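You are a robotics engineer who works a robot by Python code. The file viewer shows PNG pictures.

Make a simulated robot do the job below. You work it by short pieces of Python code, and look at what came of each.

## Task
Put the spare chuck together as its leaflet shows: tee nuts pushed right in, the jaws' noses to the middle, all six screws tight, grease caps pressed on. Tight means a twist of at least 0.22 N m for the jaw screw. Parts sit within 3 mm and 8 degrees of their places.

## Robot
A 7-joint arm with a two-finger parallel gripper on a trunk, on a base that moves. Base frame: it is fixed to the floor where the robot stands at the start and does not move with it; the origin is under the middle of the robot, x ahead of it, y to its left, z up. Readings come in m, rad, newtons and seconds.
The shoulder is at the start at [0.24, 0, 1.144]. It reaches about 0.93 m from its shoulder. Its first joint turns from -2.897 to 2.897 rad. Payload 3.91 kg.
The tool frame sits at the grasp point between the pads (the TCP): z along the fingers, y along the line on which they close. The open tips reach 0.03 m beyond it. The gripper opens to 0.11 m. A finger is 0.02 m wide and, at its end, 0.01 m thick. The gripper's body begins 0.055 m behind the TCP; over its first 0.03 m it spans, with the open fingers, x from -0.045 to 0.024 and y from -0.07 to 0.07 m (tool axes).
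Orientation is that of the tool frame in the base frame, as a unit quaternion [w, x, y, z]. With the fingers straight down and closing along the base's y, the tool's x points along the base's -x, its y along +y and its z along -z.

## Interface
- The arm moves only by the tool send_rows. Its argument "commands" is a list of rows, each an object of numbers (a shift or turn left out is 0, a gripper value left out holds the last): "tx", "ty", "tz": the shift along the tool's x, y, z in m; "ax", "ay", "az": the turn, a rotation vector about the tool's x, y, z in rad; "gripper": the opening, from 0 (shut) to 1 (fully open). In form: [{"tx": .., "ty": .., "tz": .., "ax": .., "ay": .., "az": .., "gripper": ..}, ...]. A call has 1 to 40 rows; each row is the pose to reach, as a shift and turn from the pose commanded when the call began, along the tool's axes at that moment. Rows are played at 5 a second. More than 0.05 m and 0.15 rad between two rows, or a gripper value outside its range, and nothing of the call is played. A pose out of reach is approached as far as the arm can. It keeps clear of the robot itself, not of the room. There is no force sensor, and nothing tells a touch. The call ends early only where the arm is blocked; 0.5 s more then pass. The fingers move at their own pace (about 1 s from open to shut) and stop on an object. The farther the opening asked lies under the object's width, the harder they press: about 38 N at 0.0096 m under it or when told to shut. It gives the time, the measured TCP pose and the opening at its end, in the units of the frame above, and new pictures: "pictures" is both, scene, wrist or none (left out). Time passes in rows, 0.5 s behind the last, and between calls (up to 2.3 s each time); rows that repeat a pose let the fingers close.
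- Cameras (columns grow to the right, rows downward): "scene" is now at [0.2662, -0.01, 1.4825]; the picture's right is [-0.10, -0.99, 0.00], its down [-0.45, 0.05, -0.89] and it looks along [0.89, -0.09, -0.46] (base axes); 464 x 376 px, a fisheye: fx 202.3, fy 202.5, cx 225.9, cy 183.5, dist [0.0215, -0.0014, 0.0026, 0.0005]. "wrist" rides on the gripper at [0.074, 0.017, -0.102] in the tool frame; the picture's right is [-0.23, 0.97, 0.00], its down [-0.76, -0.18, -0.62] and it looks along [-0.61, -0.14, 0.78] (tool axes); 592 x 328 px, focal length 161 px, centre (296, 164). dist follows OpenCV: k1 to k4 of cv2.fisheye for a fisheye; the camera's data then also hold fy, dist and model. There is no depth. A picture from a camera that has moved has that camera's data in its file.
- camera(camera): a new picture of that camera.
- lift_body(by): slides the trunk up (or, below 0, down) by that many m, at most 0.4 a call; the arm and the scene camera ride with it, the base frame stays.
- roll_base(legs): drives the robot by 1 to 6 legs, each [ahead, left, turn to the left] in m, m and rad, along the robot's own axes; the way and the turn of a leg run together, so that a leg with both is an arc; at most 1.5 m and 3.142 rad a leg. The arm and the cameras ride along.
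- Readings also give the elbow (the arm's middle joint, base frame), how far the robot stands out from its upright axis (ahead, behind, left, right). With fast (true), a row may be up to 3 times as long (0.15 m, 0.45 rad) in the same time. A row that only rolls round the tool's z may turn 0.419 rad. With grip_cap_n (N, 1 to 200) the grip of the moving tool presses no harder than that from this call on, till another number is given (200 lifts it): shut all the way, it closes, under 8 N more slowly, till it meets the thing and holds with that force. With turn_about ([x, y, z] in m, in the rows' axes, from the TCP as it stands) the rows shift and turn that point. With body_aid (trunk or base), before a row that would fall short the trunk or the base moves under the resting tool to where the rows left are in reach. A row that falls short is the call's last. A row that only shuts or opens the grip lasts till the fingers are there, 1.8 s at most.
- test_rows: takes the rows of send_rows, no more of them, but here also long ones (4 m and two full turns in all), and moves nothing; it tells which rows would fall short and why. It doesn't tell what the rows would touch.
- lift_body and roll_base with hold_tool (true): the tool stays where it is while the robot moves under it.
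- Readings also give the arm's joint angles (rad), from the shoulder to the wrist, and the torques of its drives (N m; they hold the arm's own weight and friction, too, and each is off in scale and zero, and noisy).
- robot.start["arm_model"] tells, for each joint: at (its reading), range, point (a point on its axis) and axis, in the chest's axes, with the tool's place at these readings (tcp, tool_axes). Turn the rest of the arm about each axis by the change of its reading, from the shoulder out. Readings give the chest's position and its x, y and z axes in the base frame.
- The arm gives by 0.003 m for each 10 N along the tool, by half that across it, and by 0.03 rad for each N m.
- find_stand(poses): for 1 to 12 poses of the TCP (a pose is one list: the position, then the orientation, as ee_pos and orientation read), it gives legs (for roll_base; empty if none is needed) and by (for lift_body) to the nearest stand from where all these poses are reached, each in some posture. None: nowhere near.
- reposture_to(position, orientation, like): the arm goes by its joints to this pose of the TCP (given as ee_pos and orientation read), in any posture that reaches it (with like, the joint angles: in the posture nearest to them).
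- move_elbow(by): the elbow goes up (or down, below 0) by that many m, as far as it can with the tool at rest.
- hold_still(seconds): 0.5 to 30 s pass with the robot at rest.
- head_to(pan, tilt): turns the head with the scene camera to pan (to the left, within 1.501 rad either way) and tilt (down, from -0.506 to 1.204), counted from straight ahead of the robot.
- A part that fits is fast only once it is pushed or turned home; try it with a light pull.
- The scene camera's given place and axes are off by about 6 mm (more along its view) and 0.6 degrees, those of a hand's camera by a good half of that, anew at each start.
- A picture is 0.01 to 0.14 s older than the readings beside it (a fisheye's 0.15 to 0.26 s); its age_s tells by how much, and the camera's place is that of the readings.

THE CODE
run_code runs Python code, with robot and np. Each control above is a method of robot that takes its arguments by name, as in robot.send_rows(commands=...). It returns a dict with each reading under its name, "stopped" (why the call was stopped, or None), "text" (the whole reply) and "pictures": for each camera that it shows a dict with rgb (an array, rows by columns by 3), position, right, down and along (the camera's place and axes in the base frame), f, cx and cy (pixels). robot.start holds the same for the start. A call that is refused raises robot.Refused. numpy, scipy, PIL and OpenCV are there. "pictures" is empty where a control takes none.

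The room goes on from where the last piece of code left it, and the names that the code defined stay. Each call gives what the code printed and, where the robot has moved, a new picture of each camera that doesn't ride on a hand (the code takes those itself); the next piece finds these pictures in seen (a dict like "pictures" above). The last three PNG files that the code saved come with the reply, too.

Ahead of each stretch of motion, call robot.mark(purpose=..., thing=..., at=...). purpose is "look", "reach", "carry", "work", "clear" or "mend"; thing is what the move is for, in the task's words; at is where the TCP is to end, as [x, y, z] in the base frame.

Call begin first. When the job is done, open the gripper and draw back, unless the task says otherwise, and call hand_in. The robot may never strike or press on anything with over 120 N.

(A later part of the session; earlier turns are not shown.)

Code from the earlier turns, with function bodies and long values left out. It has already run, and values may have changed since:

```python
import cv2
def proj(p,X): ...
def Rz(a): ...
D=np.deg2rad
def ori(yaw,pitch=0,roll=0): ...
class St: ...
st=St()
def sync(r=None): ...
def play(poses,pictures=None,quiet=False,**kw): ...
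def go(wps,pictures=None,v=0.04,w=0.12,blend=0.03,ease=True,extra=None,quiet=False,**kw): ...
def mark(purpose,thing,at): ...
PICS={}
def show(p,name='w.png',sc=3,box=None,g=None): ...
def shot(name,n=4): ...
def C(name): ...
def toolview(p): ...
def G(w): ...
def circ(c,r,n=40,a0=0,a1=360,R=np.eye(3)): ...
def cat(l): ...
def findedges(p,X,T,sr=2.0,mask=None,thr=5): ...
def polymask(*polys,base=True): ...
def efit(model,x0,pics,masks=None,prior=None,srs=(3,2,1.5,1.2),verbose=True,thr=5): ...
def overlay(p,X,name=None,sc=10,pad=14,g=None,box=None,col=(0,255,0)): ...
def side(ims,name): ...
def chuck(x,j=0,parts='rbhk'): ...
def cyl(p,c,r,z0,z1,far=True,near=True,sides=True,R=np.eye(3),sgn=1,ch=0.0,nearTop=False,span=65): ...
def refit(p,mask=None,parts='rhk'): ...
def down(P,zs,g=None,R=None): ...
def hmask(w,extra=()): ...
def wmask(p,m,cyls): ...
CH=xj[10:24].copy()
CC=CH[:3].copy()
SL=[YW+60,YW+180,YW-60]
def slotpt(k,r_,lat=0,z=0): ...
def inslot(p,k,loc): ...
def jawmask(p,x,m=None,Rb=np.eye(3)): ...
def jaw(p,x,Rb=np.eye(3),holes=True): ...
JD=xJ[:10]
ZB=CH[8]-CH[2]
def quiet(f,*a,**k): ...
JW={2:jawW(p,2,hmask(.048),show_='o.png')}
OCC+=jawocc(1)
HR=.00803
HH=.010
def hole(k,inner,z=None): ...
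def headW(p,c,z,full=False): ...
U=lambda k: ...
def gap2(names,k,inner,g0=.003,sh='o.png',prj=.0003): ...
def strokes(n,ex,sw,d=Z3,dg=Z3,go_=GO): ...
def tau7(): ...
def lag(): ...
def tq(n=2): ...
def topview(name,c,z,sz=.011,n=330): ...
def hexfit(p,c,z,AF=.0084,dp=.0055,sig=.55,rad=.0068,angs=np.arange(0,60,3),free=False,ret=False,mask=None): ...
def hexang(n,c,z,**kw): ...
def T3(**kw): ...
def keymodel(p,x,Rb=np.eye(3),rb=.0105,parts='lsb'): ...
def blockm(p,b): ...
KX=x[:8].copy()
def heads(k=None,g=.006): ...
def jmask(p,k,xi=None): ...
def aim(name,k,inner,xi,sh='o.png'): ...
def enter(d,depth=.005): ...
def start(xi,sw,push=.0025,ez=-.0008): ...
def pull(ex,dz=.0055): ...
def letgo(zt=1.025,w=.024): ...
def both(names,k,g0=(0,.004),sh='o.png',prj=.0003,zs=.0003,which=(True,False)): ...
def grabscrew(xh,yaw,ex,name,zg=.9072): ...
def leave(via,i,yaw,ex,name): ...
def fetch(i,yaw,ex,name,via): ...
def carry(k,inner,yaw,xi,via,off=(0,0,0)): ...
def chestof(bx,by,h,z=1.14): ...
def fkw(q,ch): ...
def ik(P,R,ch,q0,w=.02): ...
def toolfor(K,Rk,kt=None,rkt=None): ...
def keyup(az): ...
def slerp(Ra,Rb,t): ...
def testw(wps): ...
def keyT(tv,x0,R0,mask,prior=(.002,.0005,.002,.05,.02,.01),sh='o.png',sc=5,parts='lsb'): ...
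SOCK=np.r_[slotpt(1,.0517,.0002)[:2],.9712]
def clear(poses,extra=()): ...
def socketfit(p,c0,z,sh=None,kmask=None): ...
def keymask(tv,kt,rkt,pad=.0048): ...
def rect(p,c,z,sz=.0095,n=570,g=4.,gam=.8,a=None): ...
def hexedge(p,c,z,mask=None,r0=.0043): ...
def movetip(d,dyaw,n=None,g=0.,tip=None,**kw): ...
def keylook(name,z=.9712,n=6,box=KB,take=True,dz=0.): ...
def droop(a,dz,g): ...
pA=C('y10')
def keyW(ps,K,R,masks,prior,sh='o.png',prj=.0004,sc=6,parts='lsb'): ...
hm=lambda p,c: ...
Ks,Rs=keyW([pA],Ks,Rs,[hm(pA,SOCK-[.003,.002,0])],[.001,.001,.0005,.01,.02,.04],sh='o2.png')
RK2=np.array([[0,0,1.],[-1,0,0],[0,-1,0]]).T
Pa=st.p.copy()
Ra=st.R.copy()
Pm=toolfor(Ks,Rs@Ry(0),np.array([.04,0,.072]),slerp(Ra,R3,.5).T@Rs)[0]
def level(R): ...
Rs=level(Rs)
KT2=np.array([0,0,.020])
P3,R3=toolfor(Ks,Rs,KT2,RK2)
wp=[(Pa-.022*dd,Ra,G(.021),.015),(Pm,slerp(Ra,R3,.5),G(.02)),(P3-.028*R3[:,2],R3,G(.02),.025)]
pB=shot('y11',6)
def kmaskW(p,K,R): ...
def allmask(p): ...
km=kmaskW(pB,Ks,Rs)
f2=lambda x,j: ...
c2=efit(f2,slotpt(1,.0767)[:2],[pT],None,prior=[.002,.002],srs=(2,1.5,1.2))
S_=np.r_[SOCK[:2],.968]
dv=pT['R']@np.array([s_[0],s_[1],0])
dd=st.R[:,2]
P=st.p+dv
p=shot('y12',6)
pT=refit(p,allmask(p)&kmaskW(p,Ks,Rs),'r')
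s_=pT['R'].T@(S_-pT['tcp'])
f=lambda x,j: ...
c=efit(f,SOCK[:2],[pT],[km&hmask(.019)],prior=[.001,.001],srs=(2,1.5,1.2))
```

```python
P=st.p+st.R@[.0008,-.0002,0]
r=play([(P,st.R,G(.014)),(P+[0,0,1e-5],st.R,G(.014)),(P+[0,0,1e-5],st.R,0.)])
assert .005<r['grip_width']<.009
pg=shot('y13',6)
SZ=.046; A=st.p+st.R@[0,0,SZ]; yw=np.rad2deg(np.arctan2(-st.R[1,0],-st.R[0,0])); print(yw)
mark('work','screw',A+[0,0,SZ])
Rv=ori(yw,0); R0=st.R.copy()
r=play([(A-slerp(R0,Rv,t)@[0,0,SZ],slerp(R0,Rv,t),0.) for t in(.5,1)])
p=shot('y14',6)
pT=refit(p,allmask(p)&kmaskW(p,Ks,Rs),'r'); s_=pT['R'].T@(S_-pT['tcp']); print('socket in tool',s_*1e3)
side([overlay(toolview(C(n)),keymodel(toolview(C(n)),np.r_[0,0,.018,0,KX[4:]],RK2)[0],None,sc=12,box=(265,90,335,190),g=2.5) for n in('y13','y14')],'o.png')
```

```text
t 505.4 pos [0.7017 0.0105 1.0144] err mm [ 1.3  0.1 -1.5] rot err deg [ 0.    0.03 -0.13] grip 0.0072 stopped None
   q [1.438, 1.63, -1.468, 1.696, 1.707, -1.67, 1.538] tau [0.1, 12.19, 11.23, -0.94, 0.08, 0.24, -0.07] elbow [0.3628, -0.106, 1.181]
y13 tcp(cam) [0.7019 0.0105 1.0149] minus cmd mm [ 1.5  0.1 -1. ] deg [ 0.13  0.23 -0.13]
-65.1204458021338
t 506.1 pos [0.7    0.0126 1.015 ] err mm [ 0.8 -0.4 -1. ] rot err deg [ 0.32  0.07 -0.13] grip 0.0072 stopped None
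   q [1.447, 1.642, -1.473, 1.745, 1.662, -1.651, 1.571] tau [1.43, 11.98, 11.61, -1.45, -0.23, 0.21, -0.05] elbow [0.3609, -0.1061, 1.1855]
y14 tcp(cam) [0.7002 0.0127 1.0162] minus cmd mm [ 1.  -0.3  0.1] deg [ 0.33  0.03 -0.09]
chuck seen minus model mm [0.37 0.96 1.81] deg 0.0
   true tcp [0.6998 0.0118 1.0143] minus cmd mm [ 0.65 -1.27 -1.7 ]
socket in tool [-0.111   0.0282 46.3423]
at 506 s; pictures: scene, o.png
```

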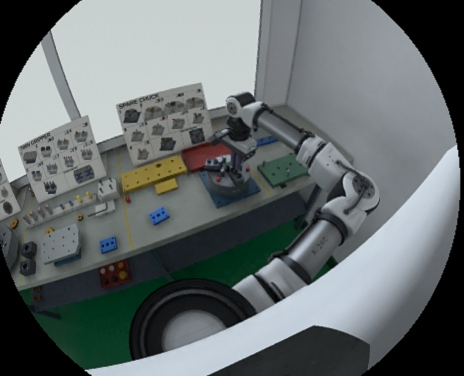

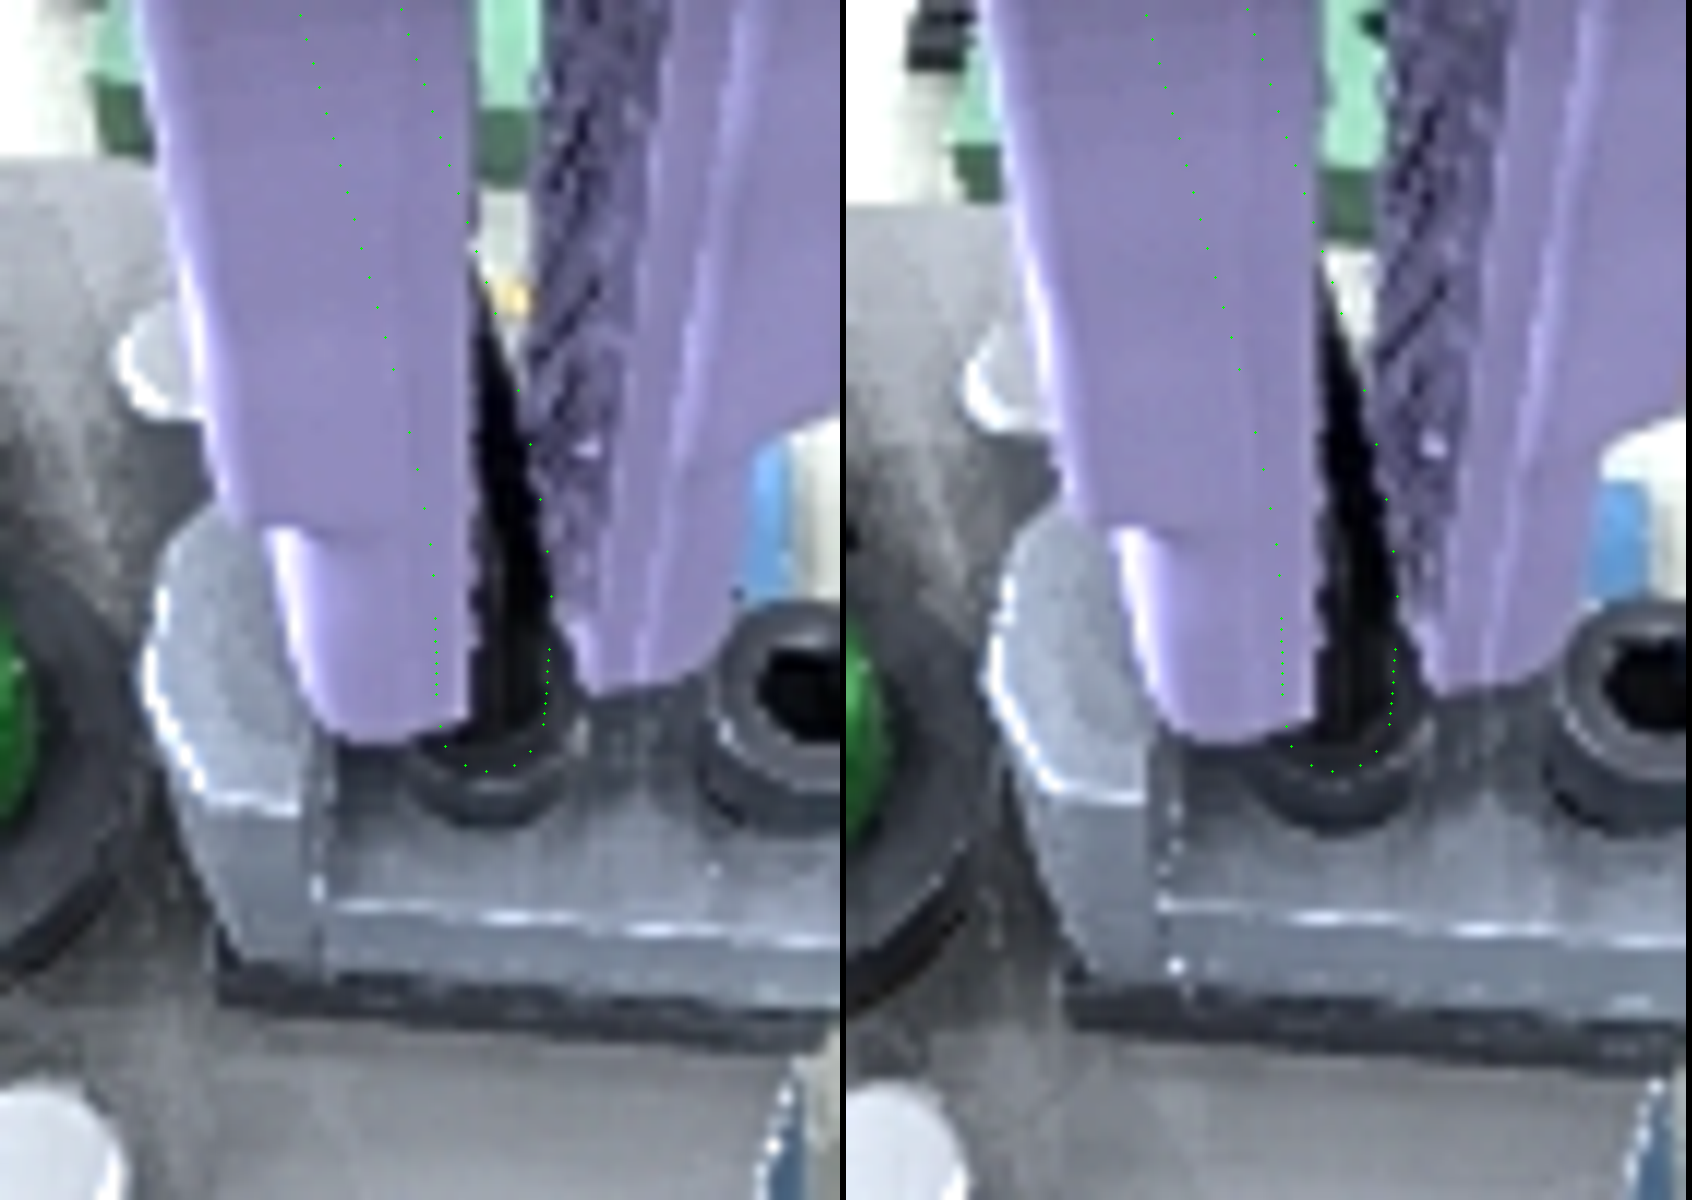

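```python
def roll(angs,pre=(),post=(),quiet_=True):
    "pure rolls about the tool's z; clockwise from above is positive"
    R0=st.R.copy(); P=st.p.copy()
    rows=[dict(az=float(D(a))) for a in angs]
    r=robot.send_rows(commands=rows); st.R=R0@Rz(D(angs[-1])); st.r=r
    print('t %.1f turned %.0f yaw %.0f q7 %.2f tau7 %.3f lag %.2f grip %.1f  dz %.1f tau3 %.1f tau5,6 %s'%(r['time'],angs[-1],yawnow(),r['joint angles'][6],tau7(),lag(),r['grip_width']*1e3,(r['ee_pos'][2]-st.p[2])*1e3,r['joint torques'][2],r['joint torques'][4:6]),r['stopped'] or '')
    if r['stopped']: print(r['text']); sync(r)
    return r
def yawnow(): return np.rad2deg(np.arctan2(-st.R[1,0],-st.R[0,0]))
def spin(a,step=22.,ease=True):
    n=int(np.ceil(abs(a)/step)); 
    if ease and n>2:
        n+=1; w=np.ones(n); w[0]=w[-1]=.5; return list(np.cumsum(w)/w.sum()*a)
    return list(np.arange(1,n+1)/n*a)
for i in range(4):
    roll([-2.5,-5]); 
    if tau7()<-.55: break
```

```text
t 506.8 turned -5 yaw -60 q7 1.49 tau7 -0.085 lag -0.29 grip 7.2  dz -1.0 tau3 11.8 tau5,6 [-0.45, 0.7] 
t 507.5 turned -5 yaw -55 q7 1.40 tau7 -0.165 lag -0.32 grip 7.2  dz -1.0 tau3 11.6 tau5,6 [-0.05, 0.09] 
t 508.2 turned -5 yaw -50 q7 1.32 tau7 -0.165 lag -0.45 grip 7.2  dz -1.0 tau3 11.4 tau5,6 [0.06, -0.06] 
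t 508.9 turned -5 yaw -45 q7 1.23 tau7 -0.195 lag -0.42 grip 7.2  dz -1.0 tau3 11.6 tau5,6 [0.1, 0.1]
at 509 s; pictures: scene
```

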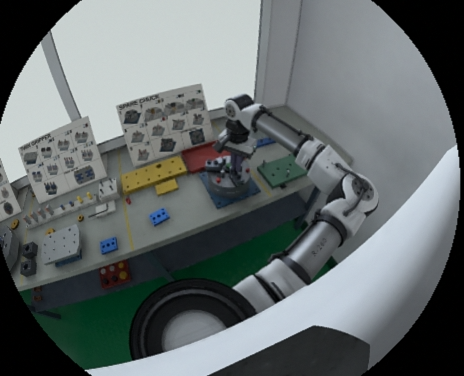

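```python
roll(spin(-40)); roll(spin(-102))
p=shot('y15',6)
def truth(p,kd=True):
    l=-p['R'][:,0]; Kc=p['tcp']+p['R']@[0,0,.018]
    return quiet(refit,p,allmask(p)&kmaskW(p,Kc,np.stack([p['R'][:,2],l,l],1)),'r')
pT=truth(p); print('tool axis in slot',np.round(inslot(pT,1,[0,0,SZ])*1e3,2),'true-cmd',np.round((pT['tcp']-st.p)*1e3,2))
def jawnow(pT,k):
    Kc=pT['tcp']+pT['R']@[0,0,.018]; l=-pT['R'][:,0]
    m=wmask(pT,hmask(pT['gw']+.001)&kmaskW(pT,Kc,np.stack([pT['R'][:,2],l,l],1)),heads())
    m=jawmask(pT,np.r_[slotpt(k,.0616)[:2],D(SL[k]),CH[8]],m)
    f=lambda x,j:jaw(pT,np.r_[slotpt(k,x[0],x[1])[:2],D(SL[k])+x[2],CH[8],JD],holes=False)
    x=quiet(efit,f,JW[k][:3],[pT],[m],prior=[.003,.002,.02],srs=(2.5,2,1.5,1.2)); print('jaw',k,np.round(x*1e3,2)); return x,f(x,0)[0]
xw,X=jawnow(pT,1); overlay(pT,X,'o.png',sc=10,pad=14,g=2.2);
```

```text
t 509.8 turned -40 yaw -5 q7 0.53 tau7 -0.085 lag -0.04 grip 7.2  dz -1.0 tau3 12.0 tau5,6 [0.51, 0.45] 
t 511.3 turned -102 yaw 97 q7 -1.25 tau7 -0.015 lag 0.02 grip 7.2  dz -0.5 tau3 11.8 tau5,6 [0.22, 0.41] 
y15 tcp(cam) [0.7007 0.0131 1.0146] minus cmd mm [ 1.5  0.1 -1.4] deg [-0.12  0.17 -0.12]
tool axis in slot [50.62 -0.49 37.44] true-cmd [ 1.83 -0.17 -1.14]
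jaw 1 [62.1   0.24 -3.65]
at 511 s; pictures: scene, o.png
```

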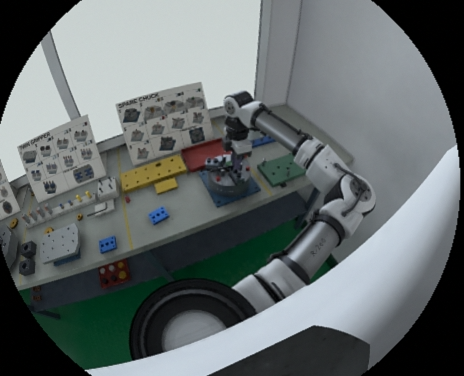

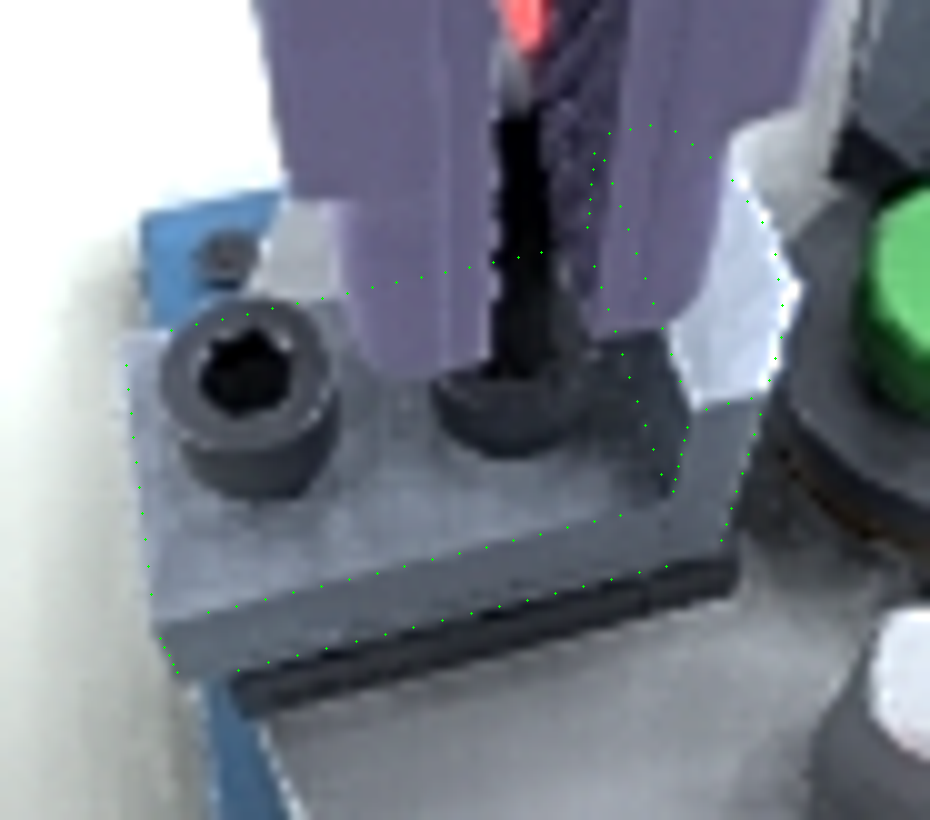

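```python
def headfit(pT,k,r0,z,sh=False):
    Kc=pT['tcp']+pT['R']@[0,0,.018]; l=-pT['R'][:,0]
    m=hmask(pT['gw']+.001)&kmaskW(pT,Kc,np.stack([pT['R'][:,2],l,l],1))
    m=jawmask(pT,np.r_[slotpt(k,.0616)[:2],D(SL[k]),CH[8]],m)
    f=lambda x,j:cyl(pT,slotpt(k,x[0],x[1])[:2],HR-.0001,z,z-HH,nearTop=True,span=70)
    x=quiet(efit,f,[r0,0],[pT],[m],prior=[.003,.002],srs=(3,2,1.5,1.2)); print('  head',k,'r,lat',np.round(x*1e3,2)); return x,f(x,0)[0]
def status(name,k,zi,zo,take=True,sc=10):
    p=shot(name,6) if take else C(name); pT=truth(p)
    print('tool axis in slot',np.round(inslot(pT,k,[0,0,SZ])*1e3,2),'true-cmd',np.round((pT['tcp']-p['cmd'][0])*1e3,2))
    xw,X=jawnow(pT,k); hi,Xi=headfit(pT,k,xw[0]-JD[5],zi); ho,Xo=headfit(pT,k,xw[0]+JD[5],zo)
    overlay(pT,np.vstack([X,Xi,Xo]),'o.png',sc=sc,pad=10,g=2.2); return pT,xw,hi,ho
status('y15',1,.9715,.9758,take=False)
u=U(1); P=st.p.copy(); mark('work','tee nut',P-.002*u)
play([(P-s*u,st.R,0.) for s in(.0015,.003,.0045)])
pT,xw,hi,ho=status('y16',1,.9715,.9758)
```

```text
tool axis in slot [50.62 -0.49 37.44] true-cmd [ 1.83 -0.17 -1.14]
jaw 1 [62.1   0.24 -3.65]
  head 1 r,lat [50.48 -0.31]
  head 1 r,lat [75.19 -0.39]
t 512.1 pos [0.7026 0.0121 1.0152] err mm [-1.1 -1.5 -0.8] rot err deg [-0.2   0.64 -0.07] grip 0.0072 stopped None
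   q [1.424, 1.599, -1.429, 1.726, 1.621, -1.717, -1.255] tau [-3.1, 12.22, 12.38, -0.41, 0.15, 2.04, -0.09] elbow [0.3641, -0.1055, 1.1712]
y16 tcp(cam) [0.7023 0.0125 1.0139] minus cmd mm [-1.4 -1.1 -2.1] deg [-0.21  0.65 -0.06]
tool axis in slot [48.81 -0.55 37.59] true-cmd [-0.47 -0.38 -1.  ]
jaw 1 [62.16  0.17 -0.11]
  head 1 r,lat [49.04 -0.39]
  head 1 r,lat [73.91 -0.47]
at 512 s; pictures: scene, o.png
```

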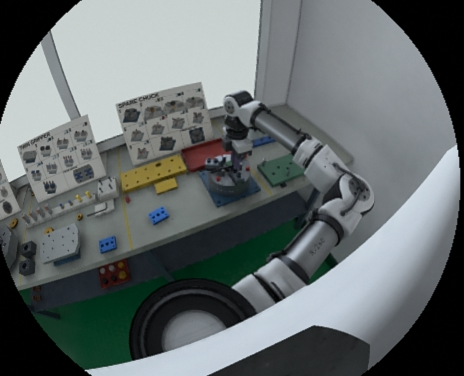

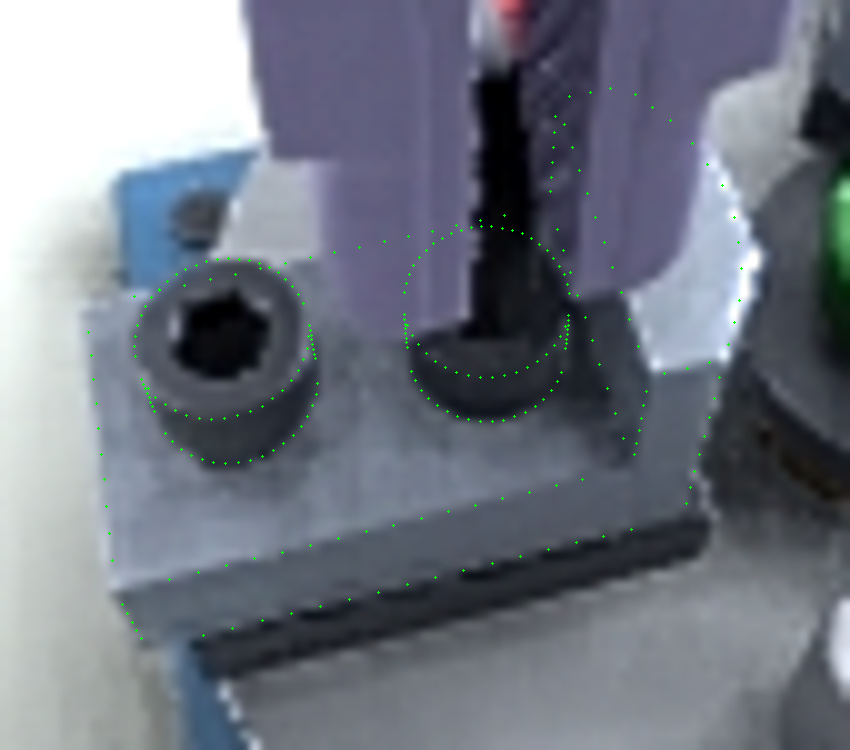

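```python
play([(st.p+.0016*u,st.R,0.)]); mark('work','screw',st.p)
roll(spin(110)); roll(spin(40))
for i in range(6):
    roll([7,12,14])
    if tau7()>.36 or st.r['joint angles'][6]>2.72: break
```

```text
t 512.5 pos [0.7024 0.0122 1.0152] err mm [ 0.3 -1.2 -0.8] rot err deg [-0.19  0.48 -0.07] grip 0.0072 stopped None
   q [1.428, 1.597, -1.428, 1.73, 1.62, -1.716, -1.253] tau [-1.39, 11.27, 12.02, 0.19, 0.43, 1.01, -0.03] elbow [0.3662, -0.1062, 1.1681]
t 514.2 turned 110 yaw -13 q7 0.66 tau7 0.155 lag 0.49 grip 7.2  dz -0.8 tau3 12.4 tau5,6 [-0.1, 0.79] 
t 515.1 turned 40 yaw -53 q7 1.35 tau7 0.205 lag 0.50 grip 7.2  dz -0.8 tau3 12.3 tau5,6 [-0.2, 1.08] 
t 516.1 turned 14 yaw -67 q7 1.60 tau7 0.235 lag 0.38 grip 6.9  dz -0.8 tau3 12.1 tau5,6 [-0.16, 1.04] 
t 516.9 turned 14 yaw -81 q7 1.83 tau7 0.265 lag 0.61 grip 7.0  dz -0.7 tau3 11.4 tau5,6 [-0.01, 0.39] 
t 518.0 turned 14 yaw -95 q7 2.08 tau7 0.295 lag 0.66 grip 7.0  dz -0.7 tau3 11.0 tau5,6 [0.06, 0.14] 
t 518.8 turned 14 yaw -109 q7 2.32 tau7 0.285 lag 0.73 grip 7.0  dz -1.9 tau3 11.6 tau5,6 [0.5, 0.48] 
t 519.9 turned 14 yaw -123 q7 2.57 tau7 0.365 lag 0.51 grip 8.0  dz -1.9 tau3 11.9 tau5,6 [0.41, 0.72]
at 520 s; pictures: scene
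```

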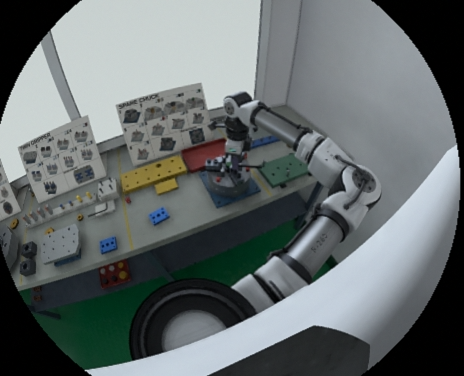

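```python
st.r=robot.hold_still(seconds=.5); print(tau7(),lag(),st.r['grip_width'])
roll([-4,-8])
pT,xw,hi,ho=status('y17',1,.9712,.9758)
```

```text
0.335 0.5060178333438297 0.008
t 521.1 turned -8 yaw -115 q7 2.44 tau7 0.005 lag -0.04 grip 7.2  dz -1.9 tau3 11.6 tau5,6 [-0.06, 0.47] 
y17 tcp(cam) [0.7025 0.0127 1.0137] minus cmd mm [ 0.5 -0.7 -2.4] deg [ 0.25  0.19 -0.  ]
tool axis in slot [50.09 -0.28 36.99] true-cmd [-0.49 -0.98 -1.59]
jaw 1 [63.45 -0.01 -2.43]
  head 1 r,lat [50.29  0.54]
  head 1 r,lat [75.81  0.  ]
at 521 s; pictures: scene, o.png
```

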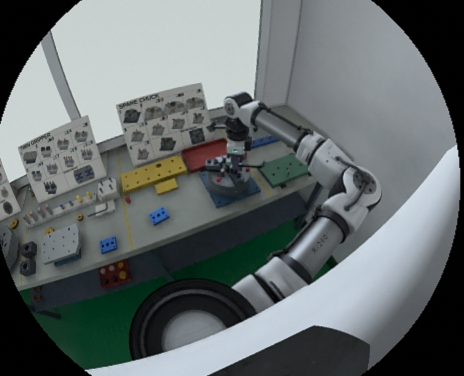

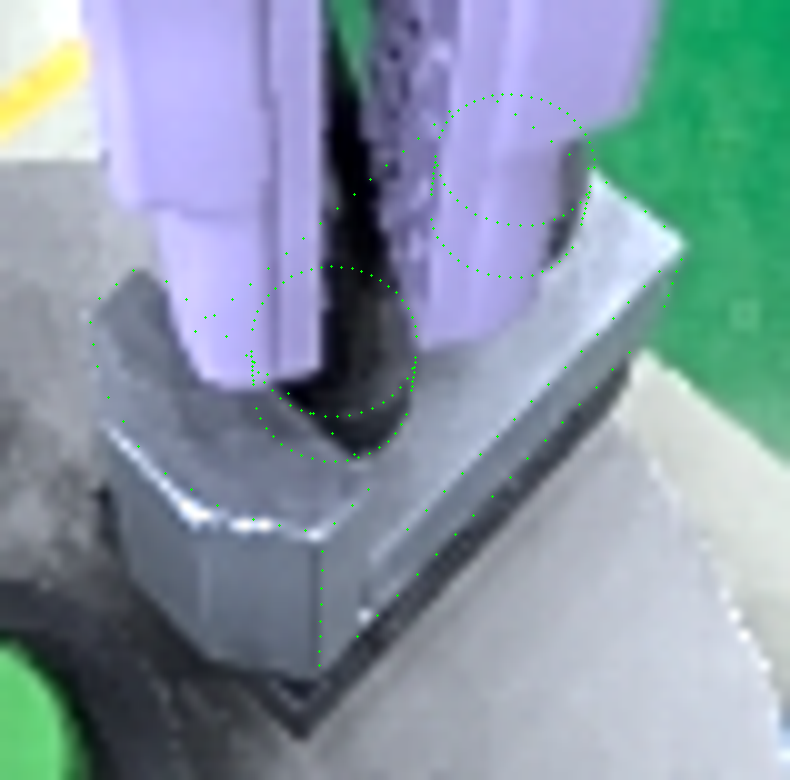

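```python
P=st.p.copy(); mark('carry','hex key',np.r_[hole(0,True)[:2],1.03])
play(down(P,[P[2]+.004,P[2]+.014,P[2]+.026],0.))
roll(spin(-125)); pa=shot('y18',6)
roll(spin(-90)); pb=shot('y19',6)
def both(names,k,g0=(0,.004),sh='o.png',prj=.0003,zs=.0003,key=True):
    ps=[truth(C(n)) if key else quiet(refit,C(n),allmask(C(n)),'r') for n in names]; n=len(ps); z0=CH[8]+JD[3]+HH
    ms=[];mh=[]
    for p in ps:
        m=hmask(p['gw']+.002)
        if key:
            tv=toolview(p); m&=keymask(tv,np.array([0,0,.018]),RK2)
        mj=jawmask(p,np.r_[slotpt(k,.0616)[:2],D(SL[k]),CH[8]],m); ms.append(wmask(p,mj,heads(k))); mh.append(mj)
    def f(x,j):
        sh_=x[10+3*(j%n):13+3*(j%n)]; p=ps[j%n]
        if j<n: X,T=jaw(p,np.r_[slotpt(k,x[0],x[1])[:2],D(SL[k])+x[2],CH[8]+x[3],JD],holes=False)
        else: X,T=cat([cyl(p,slotpt(k,x[a],x[a+1])[:2],HR-.0001,z0+x[a+2],z0+x[a+2]-HH,nearTop=True,span=50) for a in(4,7)])
        return X+sh_,T
    r0=JW[k][0]; x0=np.r_[JW[k][:3],0,r0-JD[5],0,g0[0],r0+JD[5],0,g0[1],np.zeros(3*n)]
    x=quiet(efit,f,x0,ps+ps,ms+mh,prior=[.003,.002,.02,zs]+[.003,.002,.002]*2+[prj]*(3*n),srs=(3,2.5,2,1.5,1.2))
    print(names,'jaw r,lat,yaw,z',np.round(x[:4]*1e3,2),'\n inner r,lat,gap',np.round(x[4:7]*1e3,2),'outer',np.round(x[7:10]*1e3,2),'mid r %.2f'%((x[4]+x[7])*500),'shifts',np.round(x[10:]*1e3,1))
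    if sh: side([overlay(ps[j],np.vstack([f(x,j)[0],f(x,j+n)[0]]),None,sc=9,pad=10,g=2.) for j in range(n)],sh)
    return x
xb=both(['y18','y19'],1,g0=(0,.0046))
```

```text
t 522.0 pos [0.7029 0.0132 1.0421] err mm [ 0.8 -0.2  0.1] rot err deg [ 0.1   0.06 -0.04] grip 0.0072 stopped None
   q [1.438, 1.695, -1.456, 1.723, 1.716, -1.665, 2.438] tau [-0.2, 11.99, 11.1, -1.28, 0.12, -0.06, -0.08] elbow [0.3595, -0.1053, 1.208]
t 523.8 turned -125 yaw 10 q7 0.26 tau7 0.055 lag -0.01 grip 7.2  dz -1.3 tau3 11.3 tau5,6 [0.04, -0.1] 
y18 tcp(cam) [0.7023 0.0119 1.0401] minus cmd mm [ 0.3 -1.5 -2. ] deg [ 0.12  0.24 -0.  ]
t 525.5 turned -90 yaw 100 q7 -1.31 tau7 0.035 lag -0.06 grip 7.2  dz -1.2 tau3 11.6 tau5,6 [0.04, -0.1] 
y19 tcp(cam) [0.7013 0.0133 1.0408] minus cmd mm [-0.8 -0.1 -1.3] deg [0.06 0.1  0.05]
['y18', 'y19'] jaw r,lat,yaw,z [62.69  0.18 -7.24  0.4 ] 
 inner r,lat,gap [49.34  0.53 -0.03] outer [74.44  0.19  5.28] mid r 61.89 shifts [-0.3 -0.   0.1  0.4 -0.   0.3]
at 525 s; pictures: scene, o.png
```

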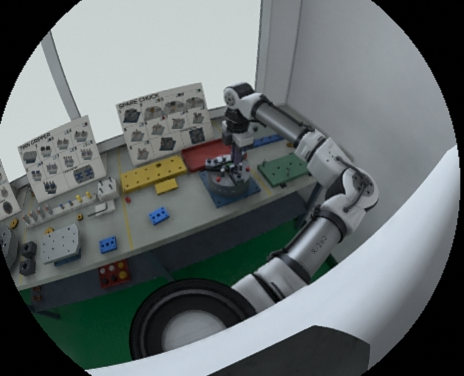

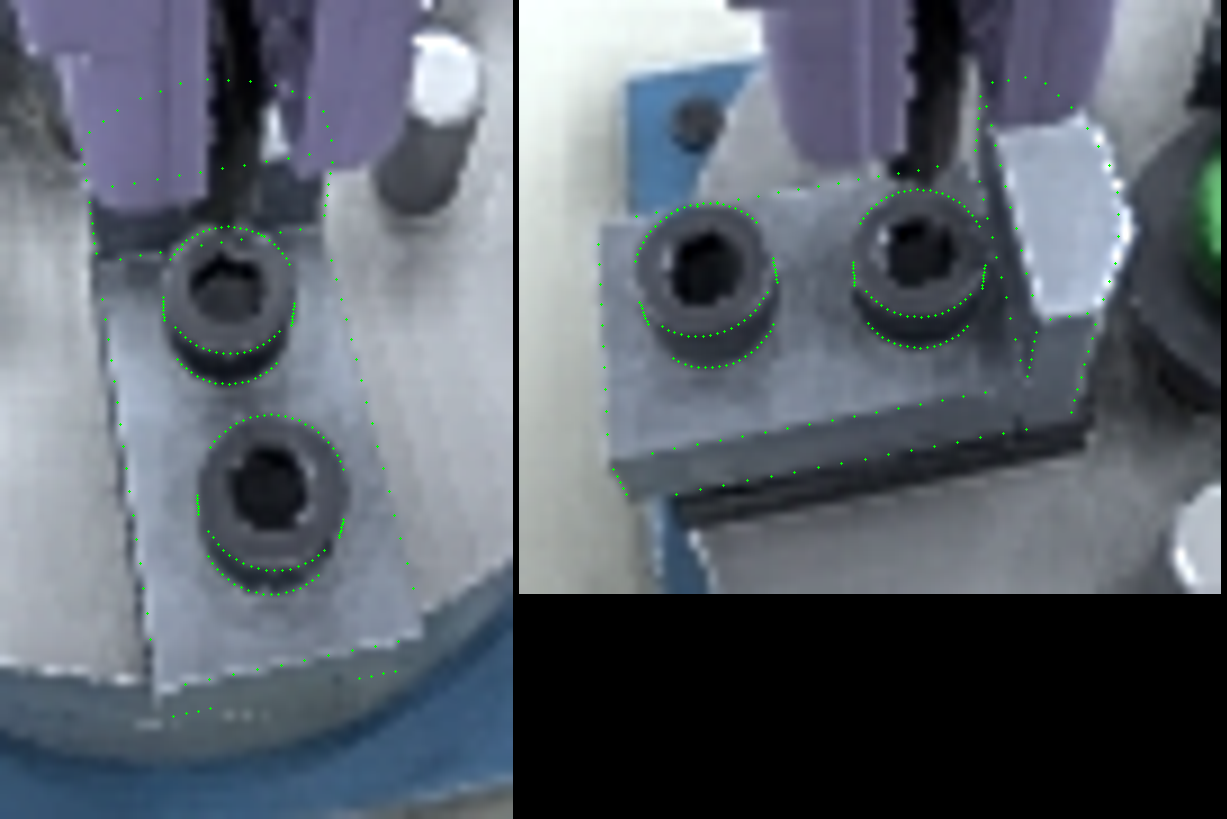

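```python
JW[1]=xb[:3].copy(); JW[1]=np.r_[JW[1],0]
ims=[]
for n in('y18','y19'):
    tv=toolview(C(n)); ims.append(overlay(tv,keymodel(tv,np.r_[0,0,.018,0,KX[4:]],RK2,parts='sb')[0],None,sc=20,box=(280,112,315,150),g=3.5))
side(ims,'o.png')
def sockets(names,k,inner,z,ver=True):
    out=[]
    for n in names:
        p=truth(C(n)) if PICS[n]['gw']<.01 else quiet(refit,C(n),allmask(C(n)),'r')
        m=hmask(p['gw']+.001)
        if p['gw']<.01: m&=keymask(toolview(p),np.array([0,0,.018]),RK2)
        m=jawmask(p,np.r_[slotpt(k,.0616)[:2],D(SL[k]),CH[8]],m)
        f=lambda x,j:cat([cyl(p,x[:2],HR-.0001,z,z-HH,nearTop=True,span=70),circ([x[0],x[1],z],.0044,24)])
        c=quiet(efit,f,hole(k,inner)[:2],[p],[m],prior=[.003,.003],srs=(3,2,1.5,1.2))
        try: a,cf,dx=hexfit(p,c,z,AF=.00825,dp=.0058,sig=.48,angs=np.arange(0,60,6),rad=.0064,mask=m)
        except Exception as e: a,cf=np.nan,0
        s=Rz(-D(SL[k]))@(np.r_[c,z]-CC); print(n,k,'inner' if inner else 'outer','r,lat',np.round(s[:2]*1e3,2),'hex %.1f conf %.2f'%(a,cf)); out.append((c,a,cf,p))
    return out
o0=sockets(['y11','y18','y19','s6f'],0,True,.9755); o1=sockets(['y11','y18','y19','s6f'],0,False,.9755)
side([rect(o[3],o[0],.9755,n=300,g=2.8,a=o[1]) for o in o0[:3]+o1[:3]],'o2.png')
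```

```text
y11 0 inner r,lat [49.55  0.28] hex 15.7 conf 0.21
y18 0 inner r,lat [49.71 -0.6 ] hex 17.6 conf 0.16
y19 0 inner r,lat [49.99  0.01] hex 10.2 conf 0.02
s6f 0 inner r,lat [49.19 -0.18] hex 14.0 conf 0.10
y11 0 outer r,lat [74.67 -0.3 ] hex 8.8 conf 0.37
y18 0 outer r,lat [74.75 -1.03] hex 21.4 conf 0.17
y19 0 outer r,lat [74.94 -0.92] hex 15.1 conf 0.06
s6f 0 outer r,lat [74.18 -0.44] hex 9.8 conf 0.21
at 525 s; pictures: o.png, o2.png
```

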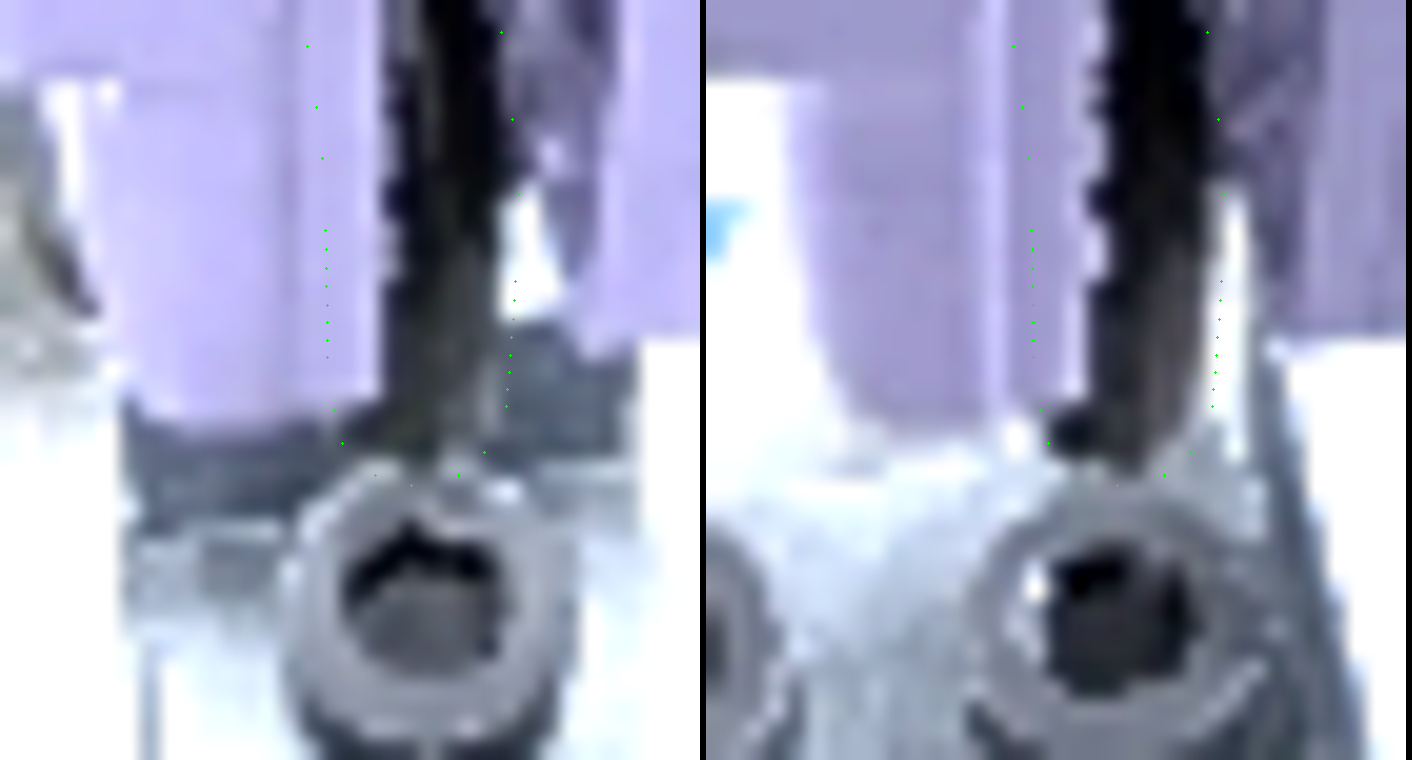

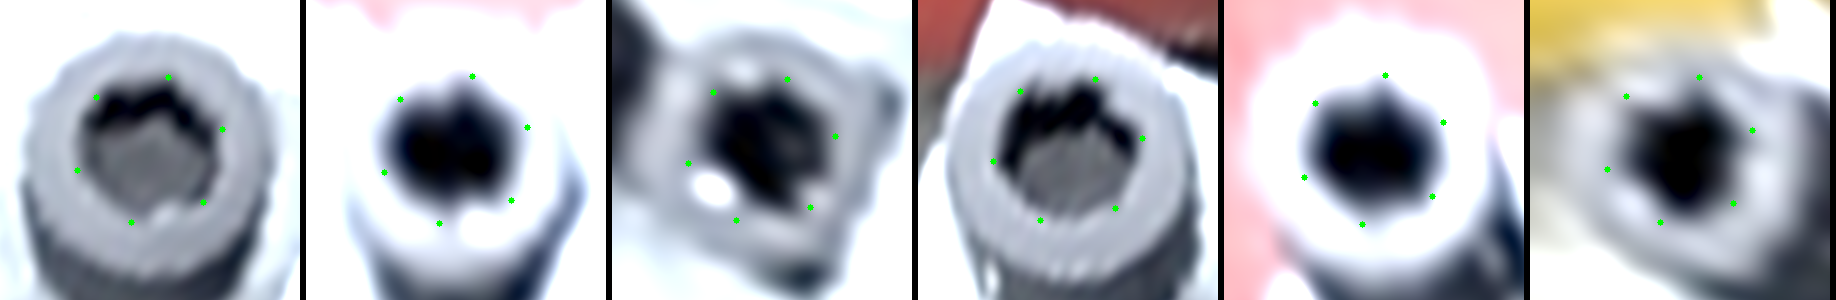

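```python
TIP=np.array([-.0001,.0002,.049]); ZF=1.0140-.9712   # TCP over the head's top when the key is on the socket's floor
OFF=np.array([.0003,-.0006,-.0013])
def keyaim(name,k,inner,z,c0=None,sh='o.png',hexa=False):
    p=shot(name,5); pT=truth(p); m=hmask(p['gw']+.0005)&keymask(toolview(p),np.array([0,0,.018]),RK2)
    m=jawmask(pT,np.r_[slotpt(k,.0616)[:2],D(SL[k]),CH[8]],m)
    f=lambda x,j:cat([cyl(pT,x[:2],HR-.0001,z,z-HH,nearTop=True,span=75),circ([x[0],x[1],z],.0044,24)])
    c0=hole(k,inner)[:2] if c0 is None else c0
    def score(c):
        X,Tt=f(c,0); e,n_,ok=findedges(pT,X,Tt,1.2,m,3); d=np.abs(((proj(pT,X)-e)*n_).sum(1)); return (np.exp(-d**2/.5)*ok).sum()
    c=max([c0+[a,b] for a in np.arange(-.002,.0021,.001) for b in np.arange(-.002,.0021,.001)],key=score)
    c=quiet(efit,f,c,[pT],[m],prior=[.002,.002],srs=(1.5,1.5,1.2),thr=3)
    d=np.r_[c,z]-(pT['tcp']+pT['R']@TIP); s=Rz(-D(SL[k]))@(np.r_[c,z]-CC)
    print('head r,lat',np.round(s[:2]*1e3,2),'socket-tip mm',np.round(d*1e3,2),'true-cmd',np.round((pT['tcp']-st.p)*1e3,1))
    if hexa: print('hex',hexfit(pT,c,z,AF=.00825,dp=.0058,sig=.48,angs=np.arange(0,60,6),rad=.0064,mask=m)[:2],'key',(yawnow()+90)%60)
    if sh: overlay(pT,f(c,0)[0],sh,sc=14,pad=16,g=2.6)
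    return d,c,pT
def overkey(k,inner,yaw,z,c=None,h=.009,via=()):
    c=hole(k,inner)[:2] if c is None else c; P=np.r_[c,z+TIP[2]+h]-OFF
    mark('carry','hex key',P-[0,0,h+.006])
    y0=yawnow(); y0+=360*np.round((YAWU-y0)/360); n=max(3,int(np.ceil(abs(yaw-y0)/8.4)),int(np.ceil(np.linalg.norm(P-st.p)/.025))+1)
    P0=st.p.copy(); zt=max(P0[2],1.042); out=[]
    for i in range(1,n+1):
        t=i/n; s=t*t*(3-2*t); out.append((np.r_[P0[:2]+(P[:2]-P0[:2])*s,zt if i<n else (zt+P[2])/2],ori(y0+(yaw-y0)*t,0),0.))
    return play(out+[(P,ori(yaw,0),0.)])
YAWU=100
c=np.mean([o[0] for o in o0],0)
overkey(0,True,165,.9755,c); YAWU=165
d,c,pT=keyaim('z1',0,True,.9755,c,hexa=True)
```

```text
t 527.7 pos [0.7699 0.065  1.0339] err mm [-0.2 -0.1 -0.9] rot err deg [ 0.08 -0.24  0.18] grip 0.0072 stopped None
   q [1.204, 1.634, -1.414, 1.541, 1.63, -1.724, -2.409] tau [0.65, 12.7, 11.5, -0.73, 0.13, -0.07, -0.07] elbow [0.4373, -0.0667, 1.179]
z1 tcp(cam) [0.7695 0.0651 1.0338] minus cmd mm [-0.6  0.1 -1. ] deg [ 0.11 -0.19  0.26]
head r,lat [49.76  0.48] socket-tip mm [ 1.27 -0.09 -8.91] true-cmd [-1.5 -0.1 -1.4]
hex (np.float64(18.07260486690035), np.float64(0.07233750618493195)) key 15.0
at 528 s; pictures: scene, o.png
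```

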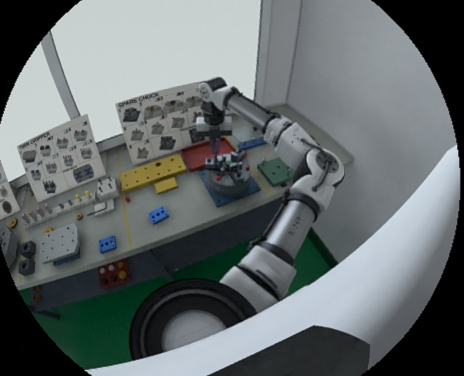

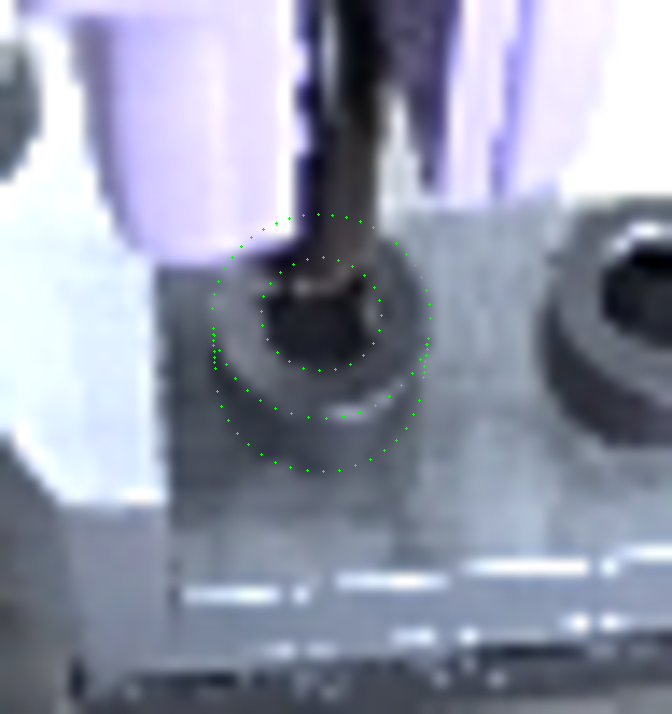

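```python
def keyin(d,depth=.0032):
    e0=st.r['ee_pos'][2]-st.p[2]; t0=st.r['joint torques'][2]
    P=st.p+[d[0],d[1],0]; z=st.p[2]+d[2]
    zs=([st.p[2]+d[2]*.35] if d[2]<-.005 else [])+[z+.002,z-.0005,z-depth]
    r=play(down(P,zs,0.),quiet=True); e=r['ee_pos'][2]-st.p[2]
    print('in: z err %.1f -> %.1f mm, tau3 %.1f -> %.1f'%(e0*1e3,e*1e3,t0,r['joint torques'][2]),r['joint torques'][4:6],'grip',r['grip_width'])
    return (t0-r['joint torques'][2])<1.3 and e-e0<.0022
ok=keyin(d); print(ok)
d2,c,pT=keyaim('z2',0,True,.9755,c)
```

```text
in: z err -0.9 -> -1.4 mm, tau3 11.5 -> 11.2 [0.06, 0.11] grip 0.0072
True
z2 tcp(cam) [0.7715 0.0643 1.0199] minus cmd mm [ 0.1 -0.7 -2.8] deg [-0.02 -0.14  0.18]
head r,lat [49.39  0.17] socket-tip mm [-0.4  -0.68  3.98] true-cmd [-0.9  0.3 -2.2]
at 529 s; pictures: scene, o.png
```

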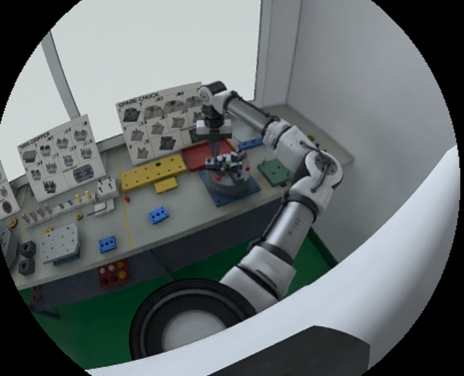

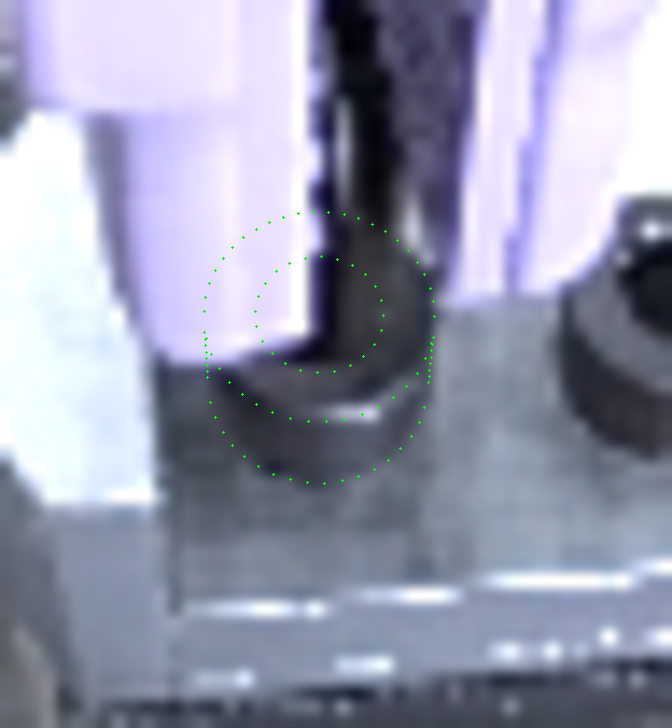

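```python
def seat(d,dz):
    mark('work','screw',st.p+[d[0],d[1],-dz]); return play([(st.p+[d[0],d[1],-dz],st.R,0.)],quiet=True)
u=U(0); bias=-.0007*u
seat(d2+bias,.003); roll(spin(300))
def rewind(a,lift=.0095,d=(0,0,0)):
    P=st.p+np.array(d); roll([-3]); play(down(P,[P[2]+lift*.5,P[2]+lift],0.),quiet=True); return roll(spin(-(a-3)))
pT,xw,hi,ho=status('z3',0,.9743,.9755)
```

```text
t 532.9 turned 300 yaw -135 q7 2.82 tau7 0.015 lag 0.03 grip 7.2  dz -0.4 tau3 10.5 tau5,6 [-0.66, -0.77] 
z3 tcp(cam) [0.7704 0.0646 1.0179] minus cmd mm [-0.3  0.9 -1.8] deg [ 0.18 -0.17 -0.1 ]
tool axis in slot [49.24  0.48 40.73] true-cmd [-1.14  0.56 -1.5 ]
jaw 0 [61.39  0.2  -7.52]
  head 0 r,lat [48.88  0.23]
  head 0 r,lat [73.94  0.19]
at 533 s; pictures: scene, o.png
```

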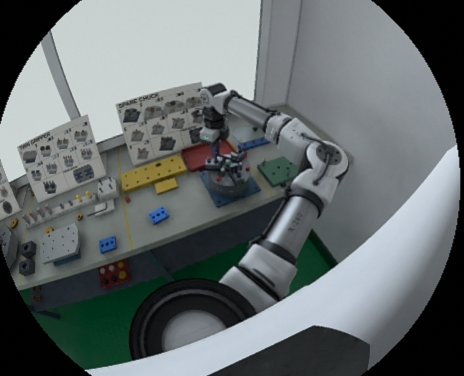

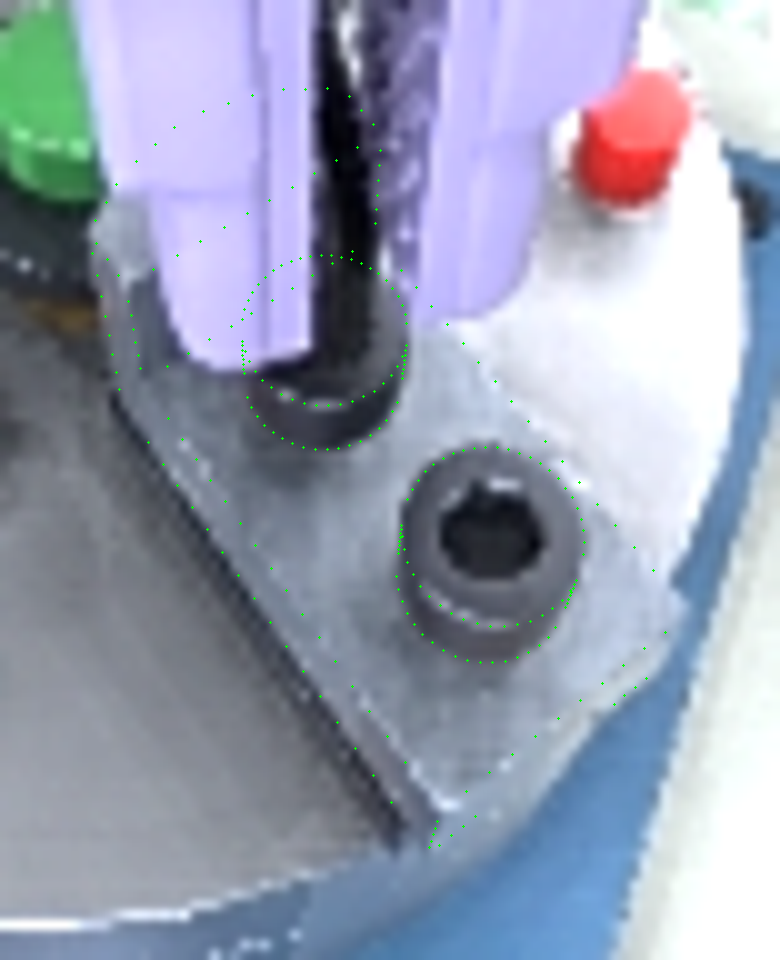

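```python
def rewind(a=300,lift=.0098,d=(0,0,0),back=3):
    P=st.p+np.array(d); R=st.R@Rz(D(-back)); mark('work','screw',P)
    play([(st.p+[0,0,.0005],R,0.)]+down(P,[P[2]+lift*.55,P[2]+lift],0.,R),quiet=True); return roll(spin(-a))
rewind(d=-bias*.7)
d,c,pT=keyaim('z4',0,True,.9750,c)
ok=keyin(d); print(ok)
```

```text
t 537.3 turned -300 yaw 168 q7 -2.46 tau7 0.035 lag -0.17 grip 7.2  dz -2.0 tau3 11.5 tau5,6 [0.13, -0.04] 
z4 tcp(cam) [0.7699 0.0632 1.0292] minus cmd mm [-1.  -0.9 -0.3] deg [-0.01  0.05 -0.07]
head r,lat [49.59 -0.04] socket-tip mm [ 0.97  0.53 -3.49] true-cmd [-1.4  0.  -2. ]
in: z err -2.0 -> -1.6 mm, tau3 11.5 -> 11.6 [0.02, 0.24] grip 0.0072
True
at 538 s; pictures: scene, o.png
```

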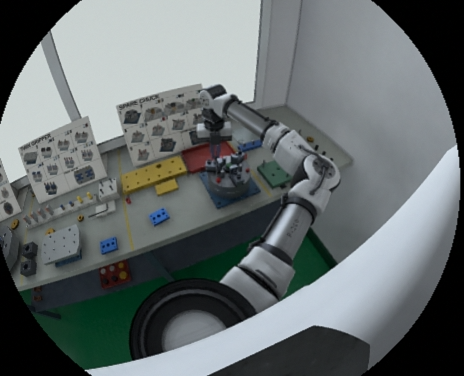

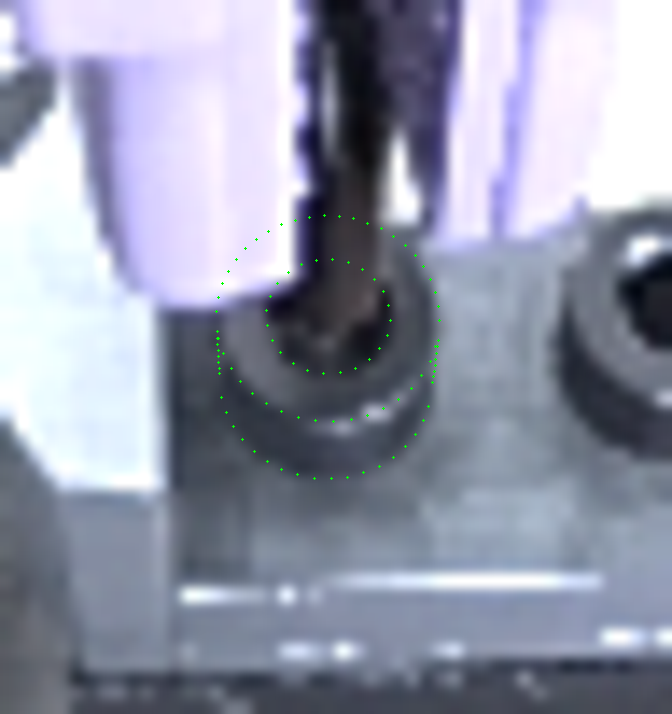

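```python
bias=-.001*u
seat(bias,.0038); r=roll(spin(303))
pT,xw,hi,ho=status('z5',0,.9735,.9760)
if tau7()<.1:
    rewind(d=-bias*.5)
    d,c,pT=keyaim('z6',0,True,.9735,c,sh='o2.png')
    ok=keyin(d); print(ok)
```

```text
t 542.4 turned 303 yaw -135 q7 2.83 tau7 0.005 lag -0.08 grip 7.2  dz -1.5 tau3 11.3 tau5,6 [-0.42, -0.37] 
z5 tcp(cam) [0.7714 0.0651 1.0168] minus cmd mm [-0.1  1.3 -2.2] deg [0.14 0.11 0.01]
tool axis in slot [48.97 -0.14 39.77] true-cmd [-1.22  0.04 -1.77]
jaw 0 [61.48  0.2  -5.12]
  head 0 r,lat [49.19 -0.34]
  head 0 r,lat [74.18 -0.62]
t 546.8 turned -300 yaw 168 q7 -2.46 tau7 0.005 lag -0.17 grip 7.2  dz -0.6 tau3 11.5 tau5,6 [0.13, -0.08] 
z6 tcp(cam) [0.7705 0.0639 1.0266] minus cmd mm [-1.2 -0.3 -2.2] deg [-0.1  -0.09  0.02]
head r,lat [49.47  0.19] socket-tip mm [-0.54  0.53 -4.62] true-cmd [-1.   0.  -1.7]
in: z err -0.6 -> -1.0 mm, tau3 11.5 -> 11.2 [-0.03, 0.06] grip 0.0072
True
at 548 s; pictures: scene, o.png, o2.png
```

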